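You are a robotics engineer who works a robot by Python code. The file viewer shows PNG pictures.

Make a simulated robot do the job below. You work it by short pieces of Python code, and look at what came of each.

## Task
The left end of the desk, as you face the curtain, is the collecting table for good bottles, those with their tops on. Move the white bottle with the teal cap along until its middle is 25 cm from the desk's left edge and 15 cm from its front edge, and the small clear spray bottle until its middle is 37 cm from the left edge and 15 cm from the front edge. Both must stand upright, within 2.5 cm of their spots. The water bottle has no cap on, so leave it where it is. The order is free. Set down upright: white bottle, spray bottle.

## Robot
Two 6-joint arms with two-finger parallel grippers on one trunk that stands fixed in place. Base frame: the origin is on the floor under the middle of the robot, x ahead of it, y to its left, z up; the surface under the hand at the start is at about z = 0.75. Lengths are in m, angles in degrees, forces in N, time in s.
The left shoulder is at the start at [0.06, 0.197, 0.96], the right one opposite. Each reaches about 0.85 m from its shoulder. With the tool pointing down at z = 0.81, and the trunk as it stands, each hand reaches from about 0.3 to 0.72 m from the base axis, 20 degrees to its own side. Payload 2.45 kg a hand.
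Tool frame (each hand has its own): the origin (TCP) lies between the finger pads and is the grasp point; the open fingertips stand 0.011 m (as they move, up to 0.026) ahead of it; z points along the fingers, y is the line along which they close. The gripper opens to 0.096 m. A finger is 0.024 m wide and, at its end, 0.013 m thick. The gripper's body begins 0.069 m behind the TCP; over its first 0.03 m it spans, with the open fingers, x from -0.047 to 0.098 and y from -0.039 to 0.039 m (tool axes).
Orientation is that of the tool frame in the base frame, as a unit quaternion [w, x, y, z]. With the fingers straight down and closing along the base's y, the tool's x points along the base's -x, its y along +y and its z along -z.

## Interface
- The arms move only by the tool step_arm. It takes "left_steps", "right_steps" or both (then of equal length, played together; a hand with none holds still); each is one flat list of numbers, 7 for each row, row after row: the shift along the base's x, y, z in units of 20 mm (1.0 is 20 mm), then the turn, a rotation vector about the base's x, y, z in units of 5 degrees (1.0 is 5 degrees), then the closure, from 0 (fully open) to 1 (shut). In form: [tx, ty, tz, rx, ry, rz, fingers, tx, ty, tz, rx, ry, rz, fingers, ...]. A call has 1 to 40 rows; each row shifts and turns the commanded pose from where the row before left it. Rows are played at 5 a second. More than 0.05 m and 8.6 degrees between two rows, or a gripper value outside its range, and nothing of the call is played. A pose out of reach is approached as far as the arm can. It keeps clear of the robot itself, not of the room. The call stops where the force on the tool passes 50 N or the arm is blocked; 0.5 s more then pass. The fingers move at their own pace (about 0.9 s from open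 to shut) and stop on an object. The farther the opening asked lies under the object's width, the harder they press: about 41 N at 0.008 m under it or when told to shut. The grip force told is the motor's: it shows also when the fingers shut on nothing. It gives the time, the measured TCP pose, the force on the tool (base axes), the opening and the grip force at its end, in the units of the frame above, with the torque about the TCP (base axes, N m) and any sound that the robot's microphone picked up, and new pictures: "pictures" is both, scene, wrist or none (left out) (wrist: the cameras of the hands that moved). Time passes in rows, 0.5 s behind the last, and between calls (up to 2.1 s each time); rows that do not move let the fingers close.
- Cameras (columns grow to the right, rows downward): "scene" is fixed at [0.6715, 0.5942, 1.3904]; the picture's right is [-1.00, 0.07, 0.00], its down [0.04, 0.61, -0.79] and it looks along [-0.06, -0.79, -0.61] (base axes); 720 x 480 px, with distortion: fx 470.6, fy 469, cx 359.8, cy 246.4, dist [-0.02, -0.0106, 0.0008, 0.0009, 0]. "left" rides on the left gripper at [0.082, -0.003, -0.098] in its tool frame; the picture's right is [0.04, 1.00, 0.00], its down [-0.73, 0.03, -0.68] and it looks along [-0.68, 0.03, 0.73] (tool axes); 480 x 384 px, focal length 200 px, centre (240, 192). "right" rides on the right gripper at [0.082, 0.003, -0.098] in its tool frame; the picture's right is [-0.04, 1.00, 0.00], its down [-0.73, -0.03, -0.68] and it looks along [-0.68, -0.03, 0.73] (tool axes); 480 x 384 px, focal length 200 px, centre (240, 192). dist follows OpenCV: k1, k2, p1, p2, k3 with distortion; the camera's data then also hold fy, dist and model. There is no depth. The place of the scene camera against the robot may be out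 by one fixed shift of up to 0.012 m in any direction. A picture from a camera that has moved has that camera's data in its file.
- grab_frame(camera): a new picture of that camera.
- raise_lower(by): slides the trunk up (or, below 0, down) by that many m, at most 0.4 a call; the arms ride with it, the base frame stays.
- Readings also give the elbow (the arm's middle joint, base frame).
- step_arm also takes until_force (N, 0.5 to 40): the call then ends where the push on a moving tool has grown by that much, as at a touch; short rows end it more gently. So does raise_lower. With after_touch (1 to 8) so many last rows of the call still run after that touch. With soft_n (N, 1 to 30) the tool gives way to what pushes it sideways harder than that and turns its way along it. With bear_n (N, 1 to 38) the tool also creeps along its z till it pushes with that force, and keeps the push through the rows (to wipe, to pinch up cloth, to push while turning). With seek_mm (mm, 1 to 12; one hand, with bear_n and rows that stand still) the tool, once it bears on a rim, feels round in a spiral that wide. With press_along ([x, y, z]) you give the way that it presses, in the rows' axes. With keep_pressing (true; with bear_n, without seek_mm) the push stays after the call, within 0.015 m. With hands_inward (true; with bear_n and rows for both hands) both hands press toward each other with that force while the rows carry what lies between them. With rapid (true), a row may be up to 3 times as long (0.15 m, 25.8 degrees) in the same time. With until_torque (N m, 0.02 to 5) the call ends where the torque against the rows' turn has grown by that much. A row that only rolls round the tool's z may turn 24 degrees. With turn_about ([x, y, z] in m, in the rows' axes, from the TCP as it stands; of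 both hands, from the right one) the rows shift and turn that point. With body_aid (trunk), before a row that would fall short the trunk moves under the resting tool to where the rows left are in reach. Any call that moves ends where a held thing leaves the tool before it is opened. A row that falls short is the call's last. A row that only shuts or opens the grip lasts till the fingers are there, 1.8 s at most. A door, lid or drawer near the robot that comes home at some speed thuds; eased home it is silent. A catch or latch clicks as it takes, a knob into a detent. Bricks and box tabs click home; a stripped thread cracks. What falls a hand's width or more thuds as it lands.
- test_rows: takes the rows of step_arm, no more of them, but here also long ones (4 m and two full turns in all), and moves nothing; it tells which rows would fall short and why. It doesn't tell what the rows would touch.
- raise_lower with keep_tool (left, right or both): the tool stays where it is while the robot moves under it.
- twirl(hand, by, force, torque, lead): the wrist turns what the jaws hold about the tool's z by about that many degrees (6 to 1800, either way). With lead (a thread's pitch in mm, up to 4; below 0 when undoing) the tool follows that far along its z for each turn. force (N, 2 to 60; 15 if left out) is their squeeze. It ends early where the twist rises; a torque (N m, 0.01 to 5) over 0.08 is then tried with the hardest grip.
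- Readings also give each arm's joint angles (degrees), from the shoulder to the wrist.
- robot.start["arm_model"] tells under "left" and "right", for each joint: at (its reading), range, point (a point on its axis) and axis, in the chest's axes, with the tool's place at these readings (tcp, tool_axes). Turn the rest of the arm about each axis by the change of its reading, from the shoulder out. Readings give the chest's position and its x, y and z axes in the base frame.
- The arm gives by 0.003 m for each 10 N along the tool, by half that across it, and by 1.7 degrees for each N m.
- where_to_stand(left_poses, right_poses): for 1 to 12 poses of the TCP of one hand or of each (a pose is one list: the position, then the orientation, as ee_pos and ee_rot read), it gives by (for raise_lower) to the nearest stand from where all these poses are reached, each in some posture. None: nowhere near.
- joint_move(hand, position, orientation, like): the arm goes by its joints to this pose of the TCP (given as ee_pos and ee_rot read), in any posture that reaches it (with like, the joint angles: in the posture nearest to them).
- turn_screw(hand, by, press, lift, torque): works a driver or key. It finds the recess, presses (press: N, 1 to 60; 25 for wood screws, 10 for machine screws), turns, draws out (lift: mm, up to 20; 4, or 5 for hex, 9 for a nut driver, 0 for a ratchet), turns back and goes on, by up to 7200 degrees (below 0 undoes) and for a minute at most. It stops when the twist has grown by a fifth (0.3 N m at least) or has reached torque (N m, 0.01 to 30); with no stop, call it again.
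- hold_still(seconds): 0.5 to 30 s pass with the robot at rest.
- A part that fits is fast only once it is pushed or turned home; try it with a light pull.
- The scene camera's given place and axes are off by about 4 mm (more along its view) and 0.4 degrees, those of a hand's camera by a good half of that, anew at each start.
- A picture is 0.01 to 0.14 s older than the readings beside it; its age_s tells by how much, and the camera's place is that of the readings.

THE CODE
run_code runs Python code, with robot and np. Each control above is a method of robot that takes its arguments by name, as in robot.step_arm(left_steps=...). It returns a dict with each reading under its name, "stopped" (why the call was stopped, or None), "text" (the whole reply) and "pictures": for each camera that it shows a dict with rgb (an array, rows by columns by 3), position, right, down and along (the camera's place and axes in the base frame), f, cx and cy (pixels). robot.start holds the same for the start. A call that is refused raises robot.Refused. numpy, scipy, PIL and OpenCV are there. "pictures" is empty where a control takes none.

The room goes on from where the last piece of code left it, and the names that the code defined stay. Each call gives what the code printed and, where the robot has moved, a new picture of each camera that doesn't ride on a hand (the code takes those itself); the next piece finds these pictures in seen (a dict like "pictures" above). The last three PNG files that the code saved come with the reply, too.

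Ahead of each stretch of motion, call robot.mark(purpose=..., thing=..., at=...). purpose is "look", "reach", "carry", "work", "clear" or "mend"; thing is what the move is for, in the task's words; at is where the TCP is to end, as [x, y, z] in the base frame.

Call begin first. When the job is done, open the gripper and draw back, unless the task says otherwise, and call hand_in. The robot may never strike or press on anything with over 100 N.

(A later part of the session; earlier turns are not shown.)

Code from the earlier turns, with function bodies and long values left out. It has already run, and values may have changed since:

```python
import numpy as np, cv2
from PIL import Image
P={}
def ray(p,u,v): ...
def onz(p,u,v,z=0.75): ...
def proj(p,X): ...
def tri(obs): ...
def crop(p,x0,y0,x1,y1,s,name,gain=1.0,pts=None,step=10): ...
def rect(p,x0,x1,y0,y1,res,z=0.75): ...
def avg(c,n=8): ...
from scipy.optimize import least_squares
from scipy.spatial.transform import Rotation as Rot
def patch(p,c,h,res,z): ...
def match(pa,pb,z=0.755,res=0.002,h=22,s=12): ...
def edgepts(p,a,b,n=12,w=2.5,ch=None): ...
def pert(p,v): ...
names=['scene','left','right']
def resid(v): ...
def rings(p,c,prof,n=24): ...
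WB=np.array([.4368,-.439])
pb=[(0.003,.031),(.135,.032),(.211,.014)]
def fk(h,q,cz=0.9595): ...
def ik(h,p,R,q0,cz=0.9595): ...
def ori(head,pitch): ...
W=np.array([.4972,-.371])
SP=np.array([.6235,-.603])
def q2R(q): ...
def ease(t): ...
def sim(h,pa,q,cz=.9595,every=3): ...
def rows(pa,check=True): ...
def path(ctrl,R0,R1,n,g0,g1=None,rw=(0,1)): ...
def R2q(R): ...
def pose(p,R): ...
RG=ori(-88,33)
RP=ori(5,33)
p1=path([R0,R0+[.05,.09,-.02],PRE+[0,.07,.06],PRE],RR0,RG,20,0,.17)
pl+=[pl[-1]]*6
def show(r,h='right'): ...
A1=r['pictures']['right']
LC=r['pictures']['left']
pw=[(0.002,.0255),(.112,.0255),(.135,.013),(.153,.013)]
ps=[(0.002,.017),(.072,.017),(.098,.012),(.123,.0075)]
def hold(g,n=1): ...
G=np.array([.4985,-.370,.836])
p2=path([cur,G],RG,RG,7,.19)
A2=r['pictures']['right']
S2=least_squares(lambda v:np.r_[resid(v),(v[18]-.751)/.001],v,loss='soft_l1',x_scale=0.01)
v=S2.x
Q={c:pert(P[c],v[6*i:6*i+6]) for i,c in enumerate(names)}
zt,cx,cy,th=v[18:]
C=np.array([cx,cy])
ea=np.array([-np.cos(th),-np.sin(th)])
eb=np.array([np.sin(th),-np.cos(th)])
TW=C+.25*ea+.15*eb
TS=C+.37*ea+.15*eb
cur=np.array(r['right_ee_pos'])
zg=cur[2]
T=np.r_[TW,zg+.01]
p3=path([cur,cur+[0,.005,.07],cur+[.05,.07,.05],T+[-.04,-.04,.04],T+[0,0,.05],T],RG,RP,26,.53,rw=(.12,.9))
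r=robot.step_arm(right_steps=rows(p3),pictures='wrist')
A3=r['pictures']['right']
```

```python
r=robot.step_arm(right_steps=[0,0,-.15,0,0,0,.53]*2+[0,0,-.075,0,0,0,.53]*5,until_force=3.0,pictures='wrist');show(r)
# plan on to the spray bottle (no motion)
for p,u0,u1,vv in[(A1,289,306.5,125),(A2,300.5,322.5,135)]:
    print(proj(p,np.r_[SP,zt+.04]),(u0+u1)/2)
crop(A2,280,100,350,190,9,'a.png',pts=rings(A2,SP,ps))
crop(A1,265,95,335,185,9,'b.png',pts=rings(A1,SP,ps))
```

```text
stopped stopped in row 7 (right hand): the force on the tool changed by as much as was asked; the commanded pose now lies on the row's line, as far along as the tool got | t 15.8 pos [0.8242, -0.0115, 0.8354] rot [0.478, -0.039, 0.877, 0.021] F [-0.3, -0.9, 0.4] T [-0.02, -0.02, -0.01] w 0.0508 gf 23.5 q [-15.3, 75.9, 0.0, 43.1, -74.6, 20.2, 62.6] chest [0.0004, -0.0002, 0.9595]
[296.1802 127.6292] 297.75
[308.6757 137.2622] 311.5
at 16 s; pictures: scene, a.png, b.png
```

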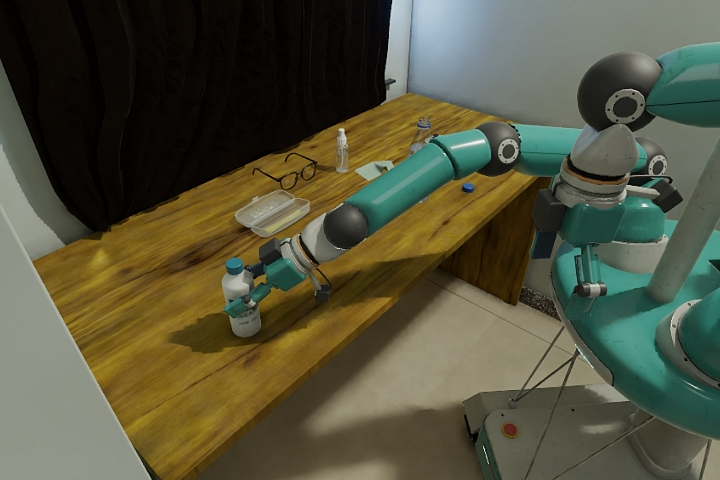

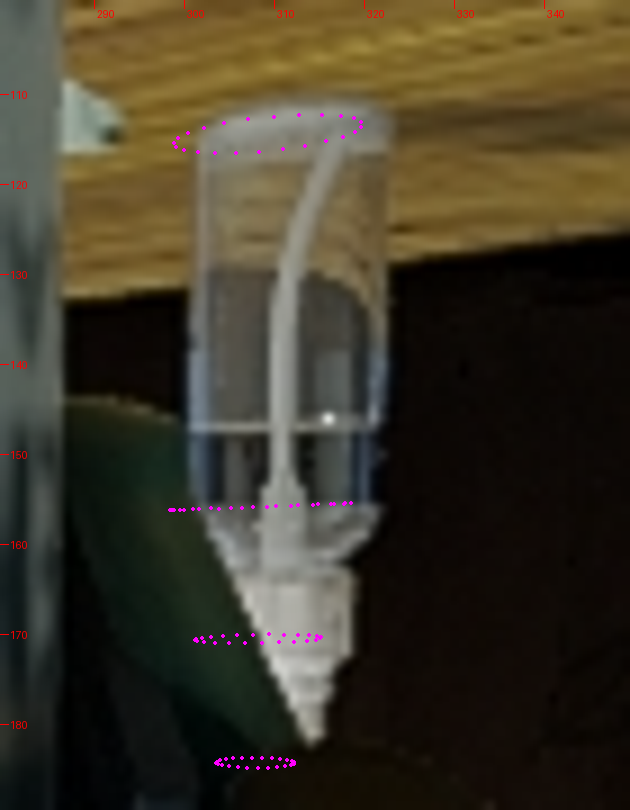

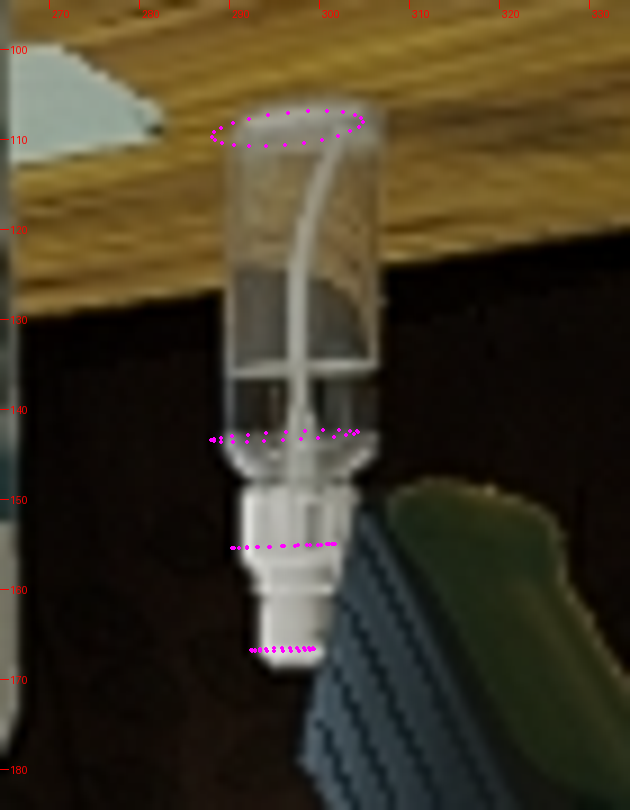

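```python
print(onz(Q['scene'],341.5,169,zt+.002), onz(A2,312,113,zt+.002),onz(A1,298,108,zt+.002))
SP=np.array([.6245,-.595])
cur=np.array(r['right_ee_pos'])
BK=cur+[-.07,-.006,.05]
RS=ori(-12,55);RT=ori(5,55)
GS=np.r_[SP,zt+.056];PS=GS+[-.02,.004,.115]
p4=path([cur,BK],RP,RP,6,.17)
p5=path([BK,BK+[-.04,-.04,.06],np.array([.69,-.42,.97]),PS+[.02,.02,.03],PS],RP,RS,22,.17,.3,rw=(0,.7))
TS3=np.r_[TS,GS[2]+.01]
p6=path([PS,GS],RS,RS,8,.3)
p7=path([GS,GS+[0,0,.14],GS+[.05,.03,.15],np.array([.73,-.35,.91]),TS3+[0,-.02,.08],TS3],RS,RT,24,.7,rw=(.35,.9))
q=r['right_joint angles']
for pp in(p4,p5,p6,p7): rows(pp);q=sim('right',pp,q,every=2);print()
print(robot.test_rows(right_steps=rows(p4[::6],False)+rows(p5[::2],False)+rows(p6[::4],False)+rows(p7[::2],False))['text'])
```

```text
[ 0.6235 -0.6006  0.7525] [ 0.6243 -0.5915  0.7525] [ 0.6249 -0.5959  0.7525]
0 [ 0.824 -0.012  0.835] [-15.  76.   0.  43. -74.  20.  62.] 0.0 water 0.346 cam 0.488
2 [ 0.806 -0.013  0.848] [-16.  70.   0.  54. -87.  20.  77.] 0.0 water 0.346 cam 0.477
4 [ 0.772 -0.016  0.872] [ -17.   62.    0.   68. -102.   22.   93.] 0.0 water 0.349 cam 0.459
6 [ 0.754 -0.018  0.885] [ -18.   57.    0.   75. -106.   23.   98.] 0.0 water 0.353 cam 0.45

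0 [ 0.754 -0.018  0.885] [ -18.   57.    0.   75. -106.   23.   98.] 0.0 water 0.353 cam 0.45
2 [ 0.748 -0.027  0.894] [ -18.   55.    0.   76. -102.   23.   95.] 0.0 water 0.352 cam 0.44
4 [ 0.736 -0.06   0.911] [-17.  50.   0.  80. -93.  23.  86.] 0.0 water 0.343 cam 0.409
6 [ 0.724 -0.115  0.926] [-13.  44.   0.  83. -79.  23.  73.] 0.0 water 0.325 cam 0.36
8 [ 0.71  -0.185  0.937] [ -8.  39.   0.  83. -63.  25.  55.] 0.0 water 0.297 cam 0.298
10 [ 0.696 -0.263  0.946] [ -1.  35.   0.  82. -46.  28.  35.] 0.0 water 0.262 cam 0.23
12 [ 0.68  -0.345  0.951] [  7.  33.   0.  78. -33.  32.  18.] 0.0 water 0.217 cam 0.163
14 [ 0.663 -0.423  0.951] [ 15.  32.   0.  72. -22.  36.   3.] 0.0 water 0.183 cam 0.108
16 [ 0.645 -0.493  0.948] [ 23.  33.   0.  66. -13.  39. -10.] 0.0 water 0.169 cam 0.086
18 [ 0.627 -0.548  0.941] [ 29.  35.   0.  60.  -6.  42. -21.] 0.0 water 0.173 cam 0.103
20 [ 0.611 -0.582  0.93 ] [ 34.  36.   0.  58.  -1.  43. -27.] 0.0 water 0.179 cam 0.124
22 [ 0.604 -0.591  0.922] [ 35.  36.   0.  58.   0.  42. -30.] 0.0 water 0.179 cam 0.131

0 [ 0.604 -0.591  0.922] [ 35.  36.   0.  58.   0.  42. -30.] 0.0 water 0.179 cam 0.131
2 [ 0.608 -0.592  0.904] [ 36.  38.   0.  59.   1.  40. -30.] 0.0 water 0.173 cam 0.132
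4 [ 0.614 -0.593  0.864] [ 36.  42.   0.  60.   2.  36. -32.] 0.0 water 0.147 cam 0.136
6 [ 0.621 -0.594  0.824] [ 37.  46.   0.  59.   3.  32. -33.] 0.0 water 0.123 cam 0.14
8 [ 0.624 -0.595  0.807] [ 38.  48.   0.  58.   4.  31. -34.] 0.0 water 0.113 cam 0.142

0 [ 0.624 -0.595  0.807] [ 38.  48.   0.  58.   4.  31. -34.] 0.0 water 0.113 cam 0.142
2 [ 0.625 -0.595  0.819] [ 37.  47.   0.  58.   3.  32. -33.] 0.0 water 0.119 cam 0.142
4 [ 0.627 -0.593  0.853] [ 36.  45.   0.  56.   1.  36. -31.] 0.0 water 0.137 cam 0.141
6 [ 0.64  -0.575  0.898] [ 32.  43.   0.  53.  -3.  42. -25.] 0.0 water 0.159 cam 0.132
8 [ 0.664 -0.522  0.923] [ 26.  41.   0.  55. -10.  42. -15.] 0.0 water 0.169 cam 0.114
10 [ 0.686 -0.453  0.925] [ 18.  40.   0.  61. -18.  39.  -4.] 0.0 water 0.178 cam 0.121
12 [ 0.704 -0.378  0.917] [ 11.  41.   0.  66. -25.  36.   6.] 0.0 water 0.198 cam 0.16
14 [ 0.718 -0.303  0.905] [  5.  43.   0.  68. -30.  34.  14.] 0.0 water 0.226 cam 0.211
16 [ 0.728 -0.232  0.89 ] [ -1.  47.   0.  68. -34.  33.  20.] 0.0 water 0.254 cam 0.264
18 [ 0.735 -0.171  0.872] [ -5.  51.   0.  67. -37.  32.  23.] 0.0 water 0.278 cam 0.312
20 [ 0.739 -0.125  0.851] [ -9.  55.   0.  66. -39.  31.  27.] 0.0 water 0.293 cam 0.349
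22 [ 0.74  -0.1    0.828] [-10.  59.   0.  65. -42.  30.  31.] 0.0 water 0.3 cam 0.37
24 [ 0.74  -0.096  0.817] [-10.  60.   0.  65. -43.  29.  32.] 0.0 water 0.3 cam 0.374

every row is in reach
at 16 s; pictures: scene
```

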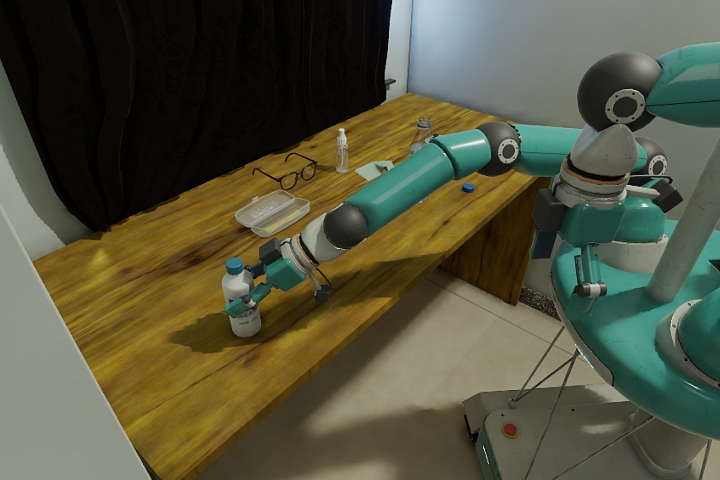

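```python
p5=path([BK,BK+[-.04,-.04,.06],np.array([.72,-.45,1.0]),PS+[.07,.01,.06],PS],RP,RS,22,.17,.3,rw=(0,.7))
ax=np.linspace(np.r_[WB,.75],np.r_[WB,.96],22)
dm=min(np.linalg.norm(p+R@[.09,0,-.1]-ax,axis=1).min() for p,R,g in p5);print(dm);assert dm>.105
r5=rows(p5)
robot.mark(purpose='clear',thing='white bottle',at=[float(x) for x in BK])
r=robot.step_arm(right_steps=hold(.17)+rows(p4));show(r)
if r['stopped'] is None and r['right_width']>.07:
    robot.mark(purpose='reach',thing='spray bottle',at=[float(x) for x in GS])
    r=robot.step_arm(right_steps=r5,pictures='wrist');show(r)
    B1=r['pictures']['right'];crop(B1,0,0,480,384,2,'a.png',step=50,pts=rings(B1,SP,ps))
```

```text
0.12150420790065332
stopped None | t 18.4 pos [0.755, -0.0155, 0.8863] rot [0.478, -0.039, 0.877, 0.021] F [0.4, 0.4, -0.3] T [0.0, 0.04, 0.04] w 0.0794 gf 0.0 q [-18.6, 56.9, 0.0, 74.8, -105.6, 23.0, 97.8] chest [0.0003, -0.0001, 0.9595]
stopped None | t 23.2 pos [0.6045, -0.5907, 0.923] rot [0.301, 0.098, 0.948, -0.031] F [0.4, 0.7, -0.2] T [0.01, 0.02, 0.03] w 0.0674 gf 0.0 q [35.1, 36.0, 0.0, 58.6, 0.6, 42.0, -30.0] chest [0.0002, -0.0002, 0.9595]
at 23 s; pictures: scene, a.png
```

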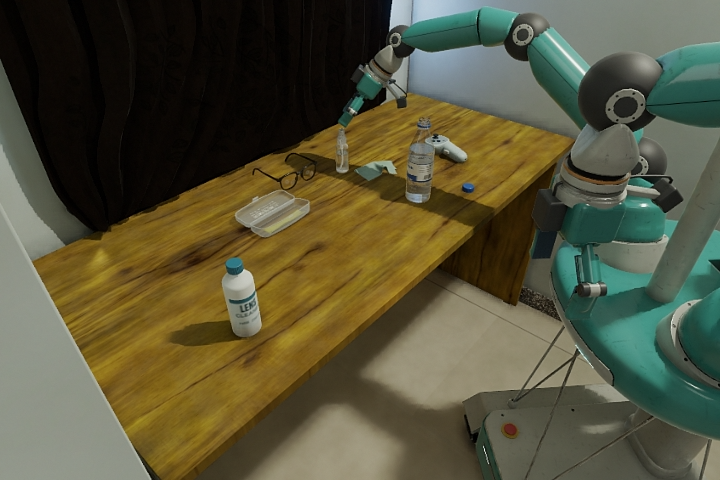

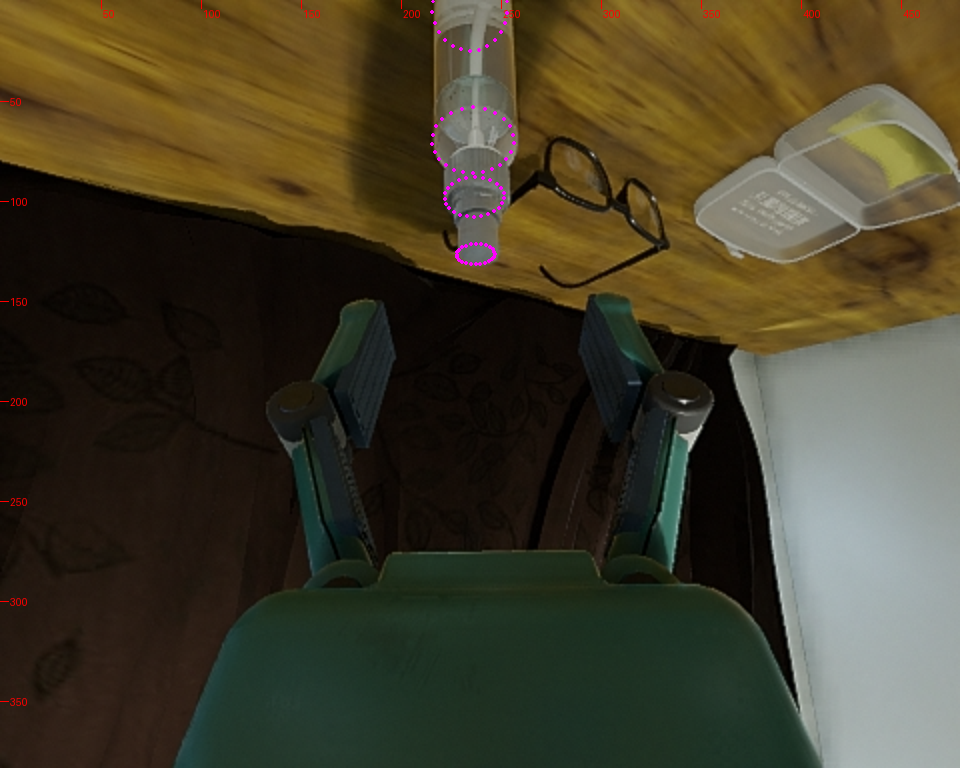

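```python
GS=np.array([.6247,-.5942,zt+.056]);cur=np.array(r['right_ee_pos'])
p6=path([cur,GS],RS,RS,9,.3)
r=robot.step_arm(right_steps=rows(p6)+hold(.3)+hold(.69),pictures='wrist');show(r)
B2=r['pictures']['right'];crop(B2,0,0,480,384,2,'a.png',step=50,gain=1.3,pts=rings(B2,GS[:2],ps))
```

```text
stopped None | t 26.1 pos [0.6257, -0.5938, 0.8068] rot [0.3, 0.098, 0.948, -0.031] F [0.7, -1.3, 1.4] T [-0.02, 0.01, -0.04] w 0.0341 gf 16.3 q [37.5, 47.6, 0.0, 58.3, 3.9, 30.8, -34.6] chest [0.0002, -0.0002, 0.9595]
at 26 s; pictures: scene, a.png
```

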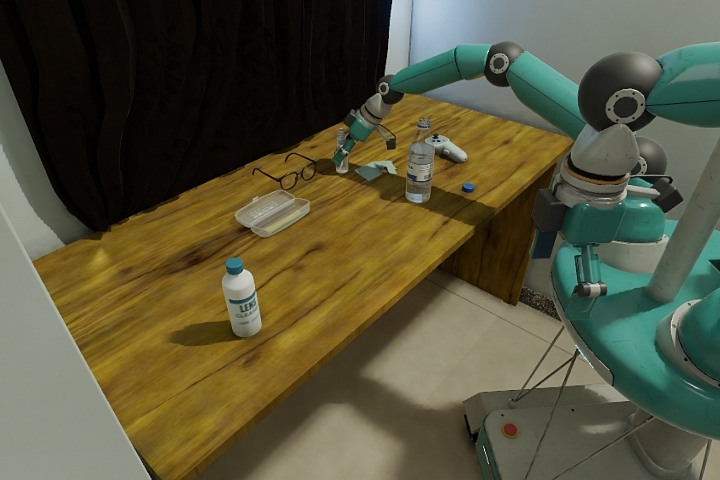

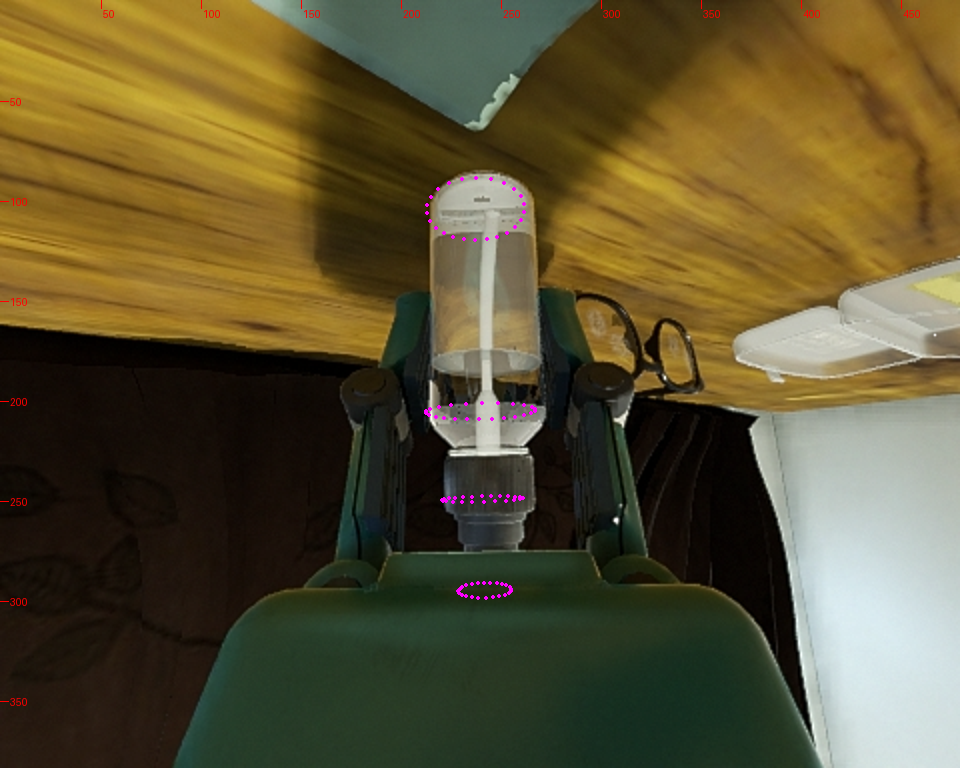

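```python
cur=np.array(r['right_ee_pos']);zs=cur[2]
TS3=np.r_[TS+[.002,0],zs+.01]
p7=path([cur,cur+[0,0,.15],cur+[.07,.02,.16],np.array([.74,-.36,.92]),TS3+[0,-.02,.08],TS3],RS,RT,24,.69,rw=(.35,.9))
dm=min(np.linalg.norm(p+R@[.09,0,-.1]-ax,axis=1).min() for p,R,g in p7);print(dm);assert dm>.11
robot.mark(purpose='carry',thing='spray bottle',at=[float(TS3[0]),float(TS3[1]),float(zs)])
r=robot.step_arm(right_steps=rows(p7),pictures='wrist');show(r)
B3=r['pictures']['right'];crop(B3,0,0,480,384,2,'a.png',step=50,gain=1.2,pts=rings(B3,TW,pw))
```

```text
0.12343564338300504
stopped None | t 31.2 pos [0.7419, -0.0955, 0.8147] rot [0.3, -0.042, 0.953, 0.016] F [0.0, -0.4, -0.4] T [0.02, -0.01, -0.02] w 0.0341 gf 16.1 q [-9.9, 59.9, 0.0, 64.4, -42.2, 28.8, 31.3] chest [0.0005, -0.0001, 0.9595]
at 31 s; pictures: scene, a.png
```

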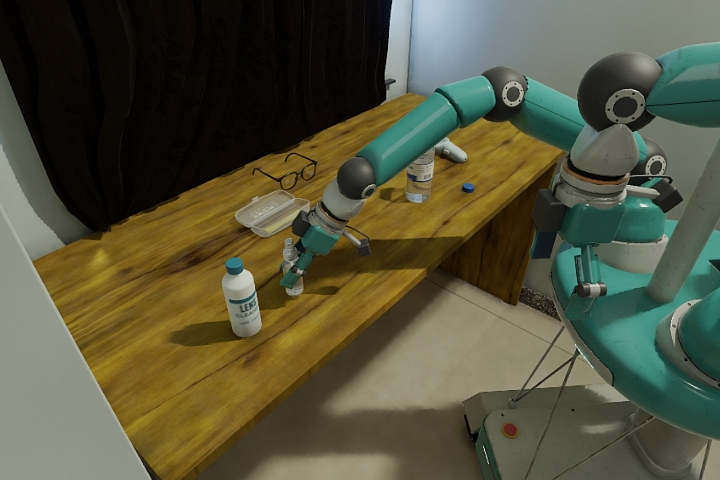

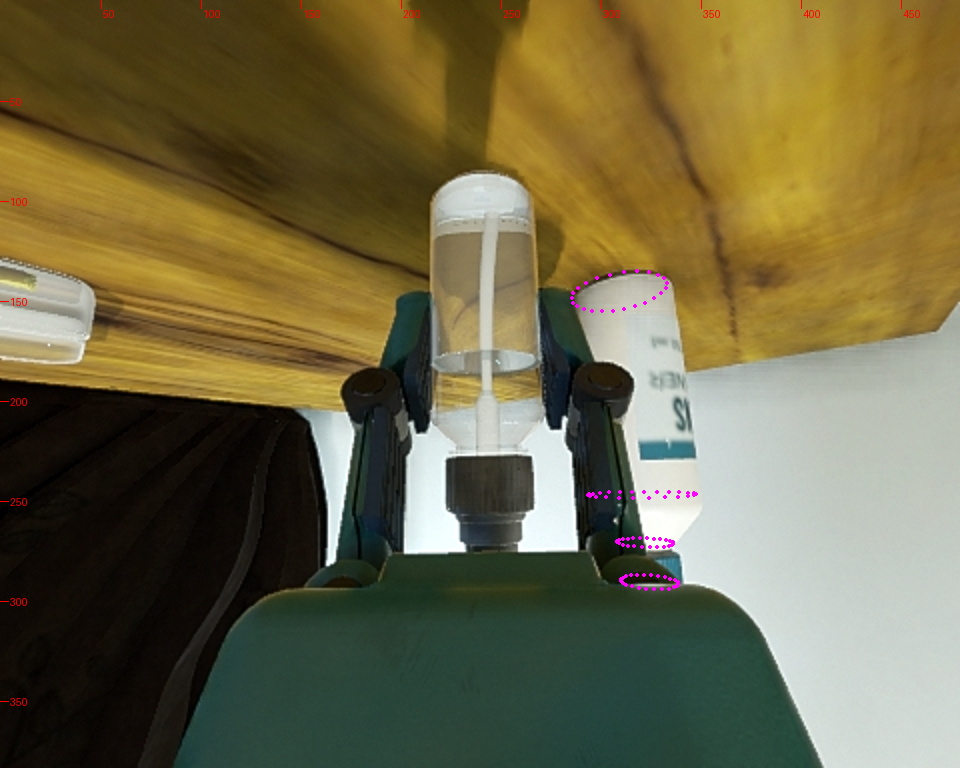

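```python
r=robot.step_arm(right_steps=[0,0,-.13,0,0,0,.69]*2+[0,0,-.07,0,0,0,.69]*5,until_force=2.5,pictures='wrist');show(r)
B4=r['pictures']['right'];crop(B4,0,0,480,384,2,'a.png',step=50,gain=1.2)
```

```text
stopped stopped in row 7 (right hand): the force on the tool changed by as much as was asked; the commanded pose now lies on the row's line, as far along as the tool got | t 33.2 pos [0.7409, -0.095, 0.8068] rot [0.3, -0.042, 0.953, 0.016] F [-0.1, 0.0, -0.6] T [0.01, -0.05, -0.02] w 0.0341 gf 16.3 q [-9.7, 60.6, 0.0, 64.5, -42.9, 28.2, 32.0] chest [0.0004, -0.0001, 0.9595]
at 33 s; pictures: scene, a.png
```

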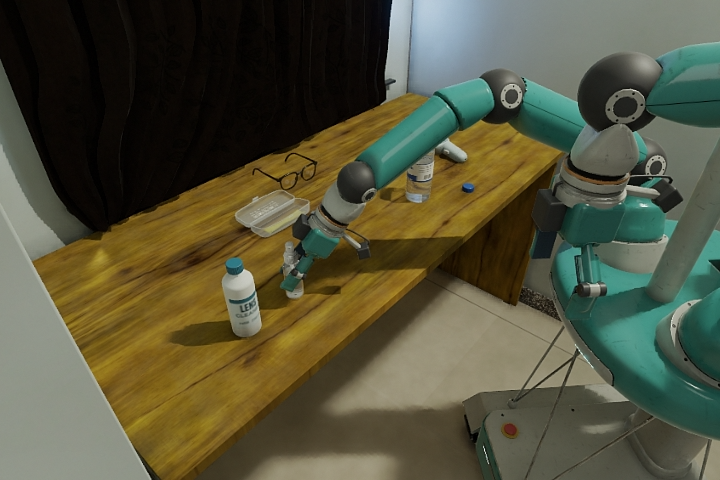

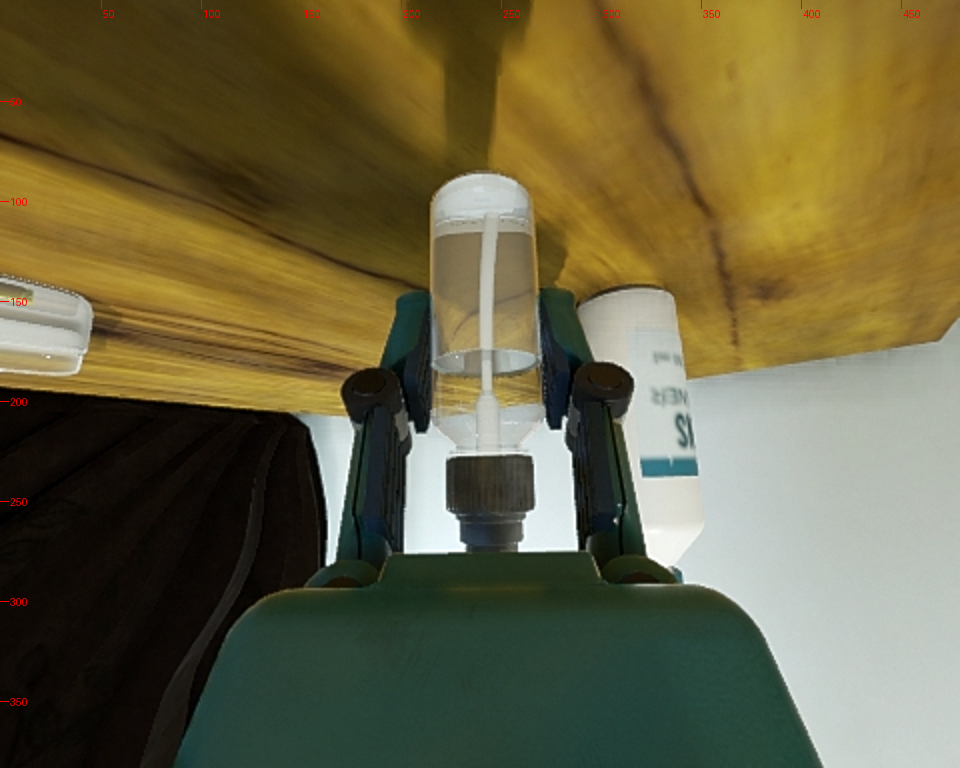

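```python
cur=np.array(r['right_ee_pos']);END=cur+[-.125,-.011,.15]
p8=path([cur,END],RT,RT,11,.25,0.)
robot.mark(purpose='clear',thing='spray bottle',at=[float(x) for x in END])
r=robot.step_arm(right_steps=hold(.25)+rows(p8),pictures='both');show(r)
F=r['pictures']['right'];Sc=pert(avg('scene',4),v[:6])
crop(F,0,0,480,384,2,'a.png',step=50,gain=1.2,pts=np.vstack([rings(F,TW,pw),rings(F,TS,ps)]+[proj(F,np.r_[C+a*ea+b*eb,zt]) for a,b in[(0,x) for x in np.arange(0,.6,.05)]+[(x,0) for x in np.arange(0,.45,.05)]]))
crop(Sc,200,225,330,350,7,'b.png',pts=np.vstack([rings(Sc,TW,pw),rings(Sc,TS,ps)]))
Image.fromarray(np.vstack([P['scene']['rgb'][100:250,220:490],Sc['rgb'][100:250,220:490]])).resize((810,900),Image.BICUBIC).save('c.png')
```

```text
stopped None | t 36.3 pos [0.6168, -0.1076, 0.9576] rot [0.301, -0.043, 0.952, 0.012] F [0.7, 0.1, 0.6] T [-0.01, 0.0, 0.0] w 0.0963 gf 0.0 q [-17.6, 29.4, 0.0, 95.1, -46.4, 33.2, 40.8] chest [0.0001, -0.0001, 0.9595]
at 36 s; pictures: scene, a.png, b.png, c.png
```

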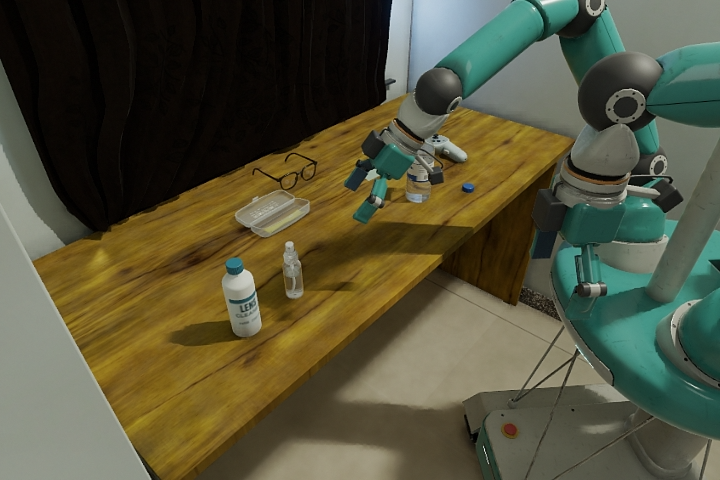

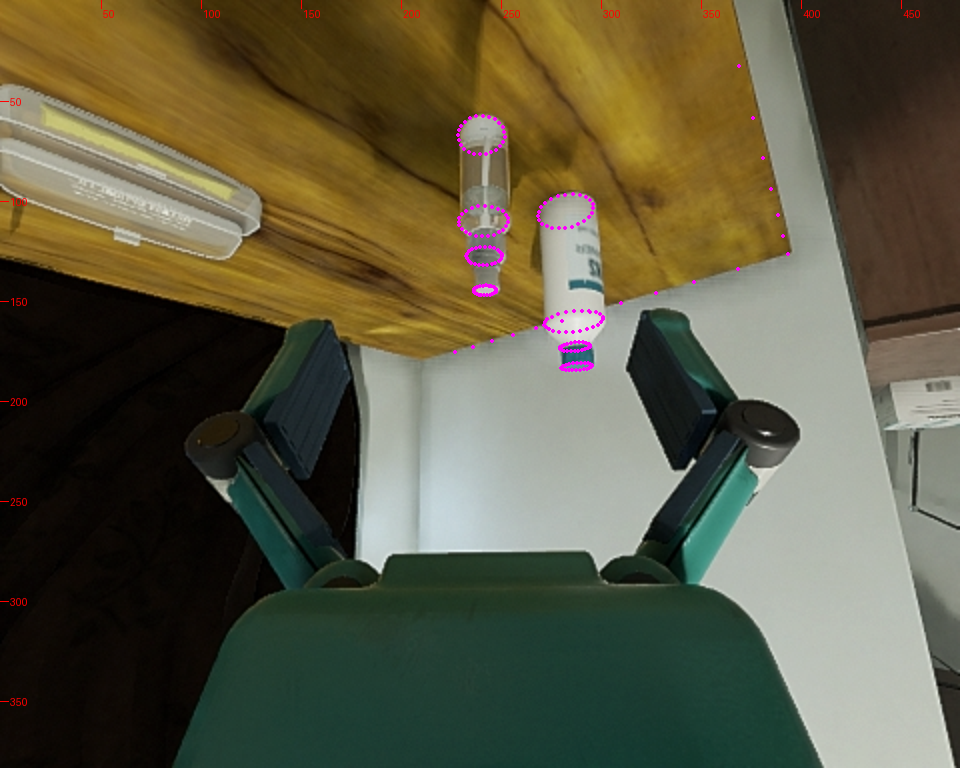

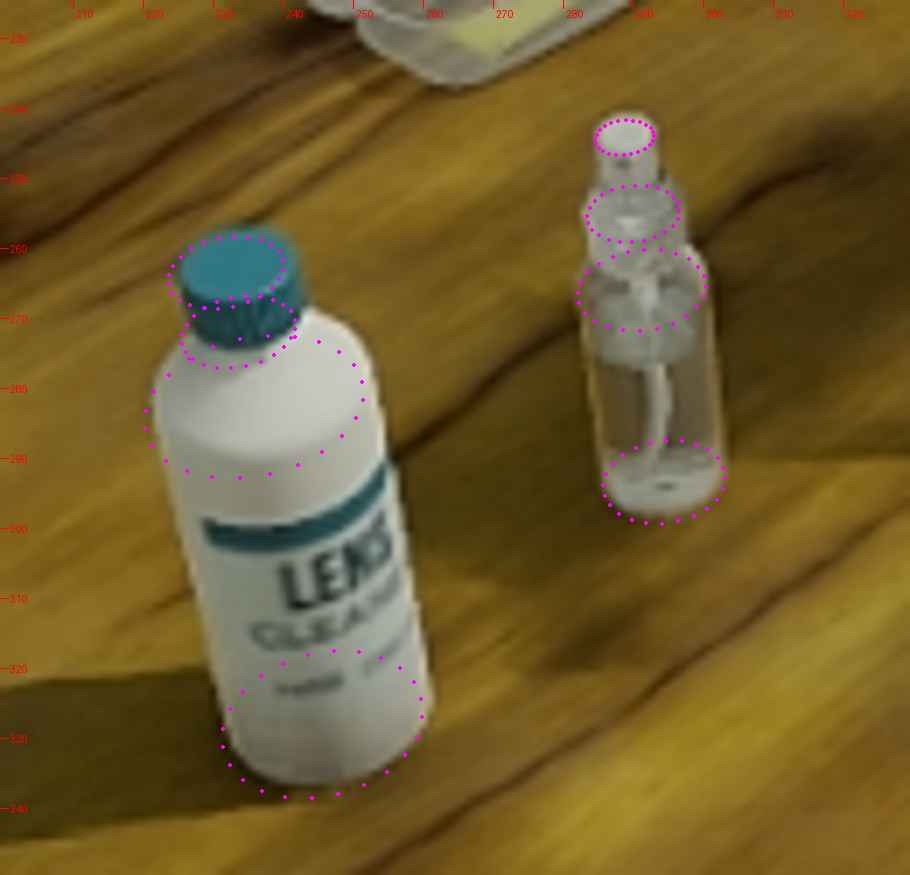

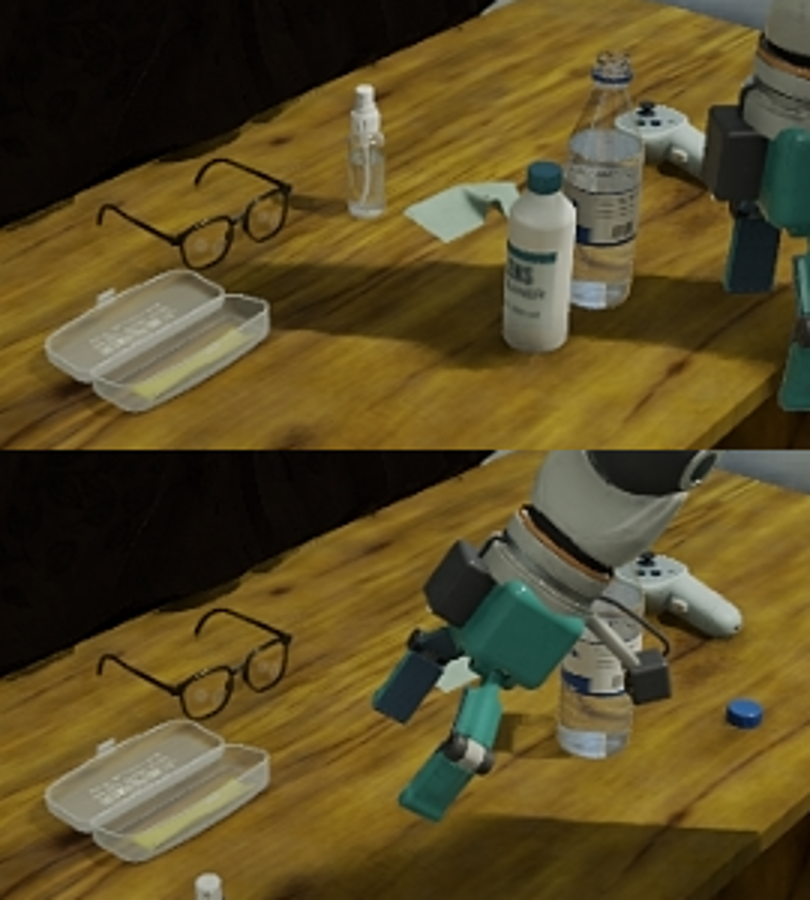

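Request:
hand_in()

```text
Handed in.
```

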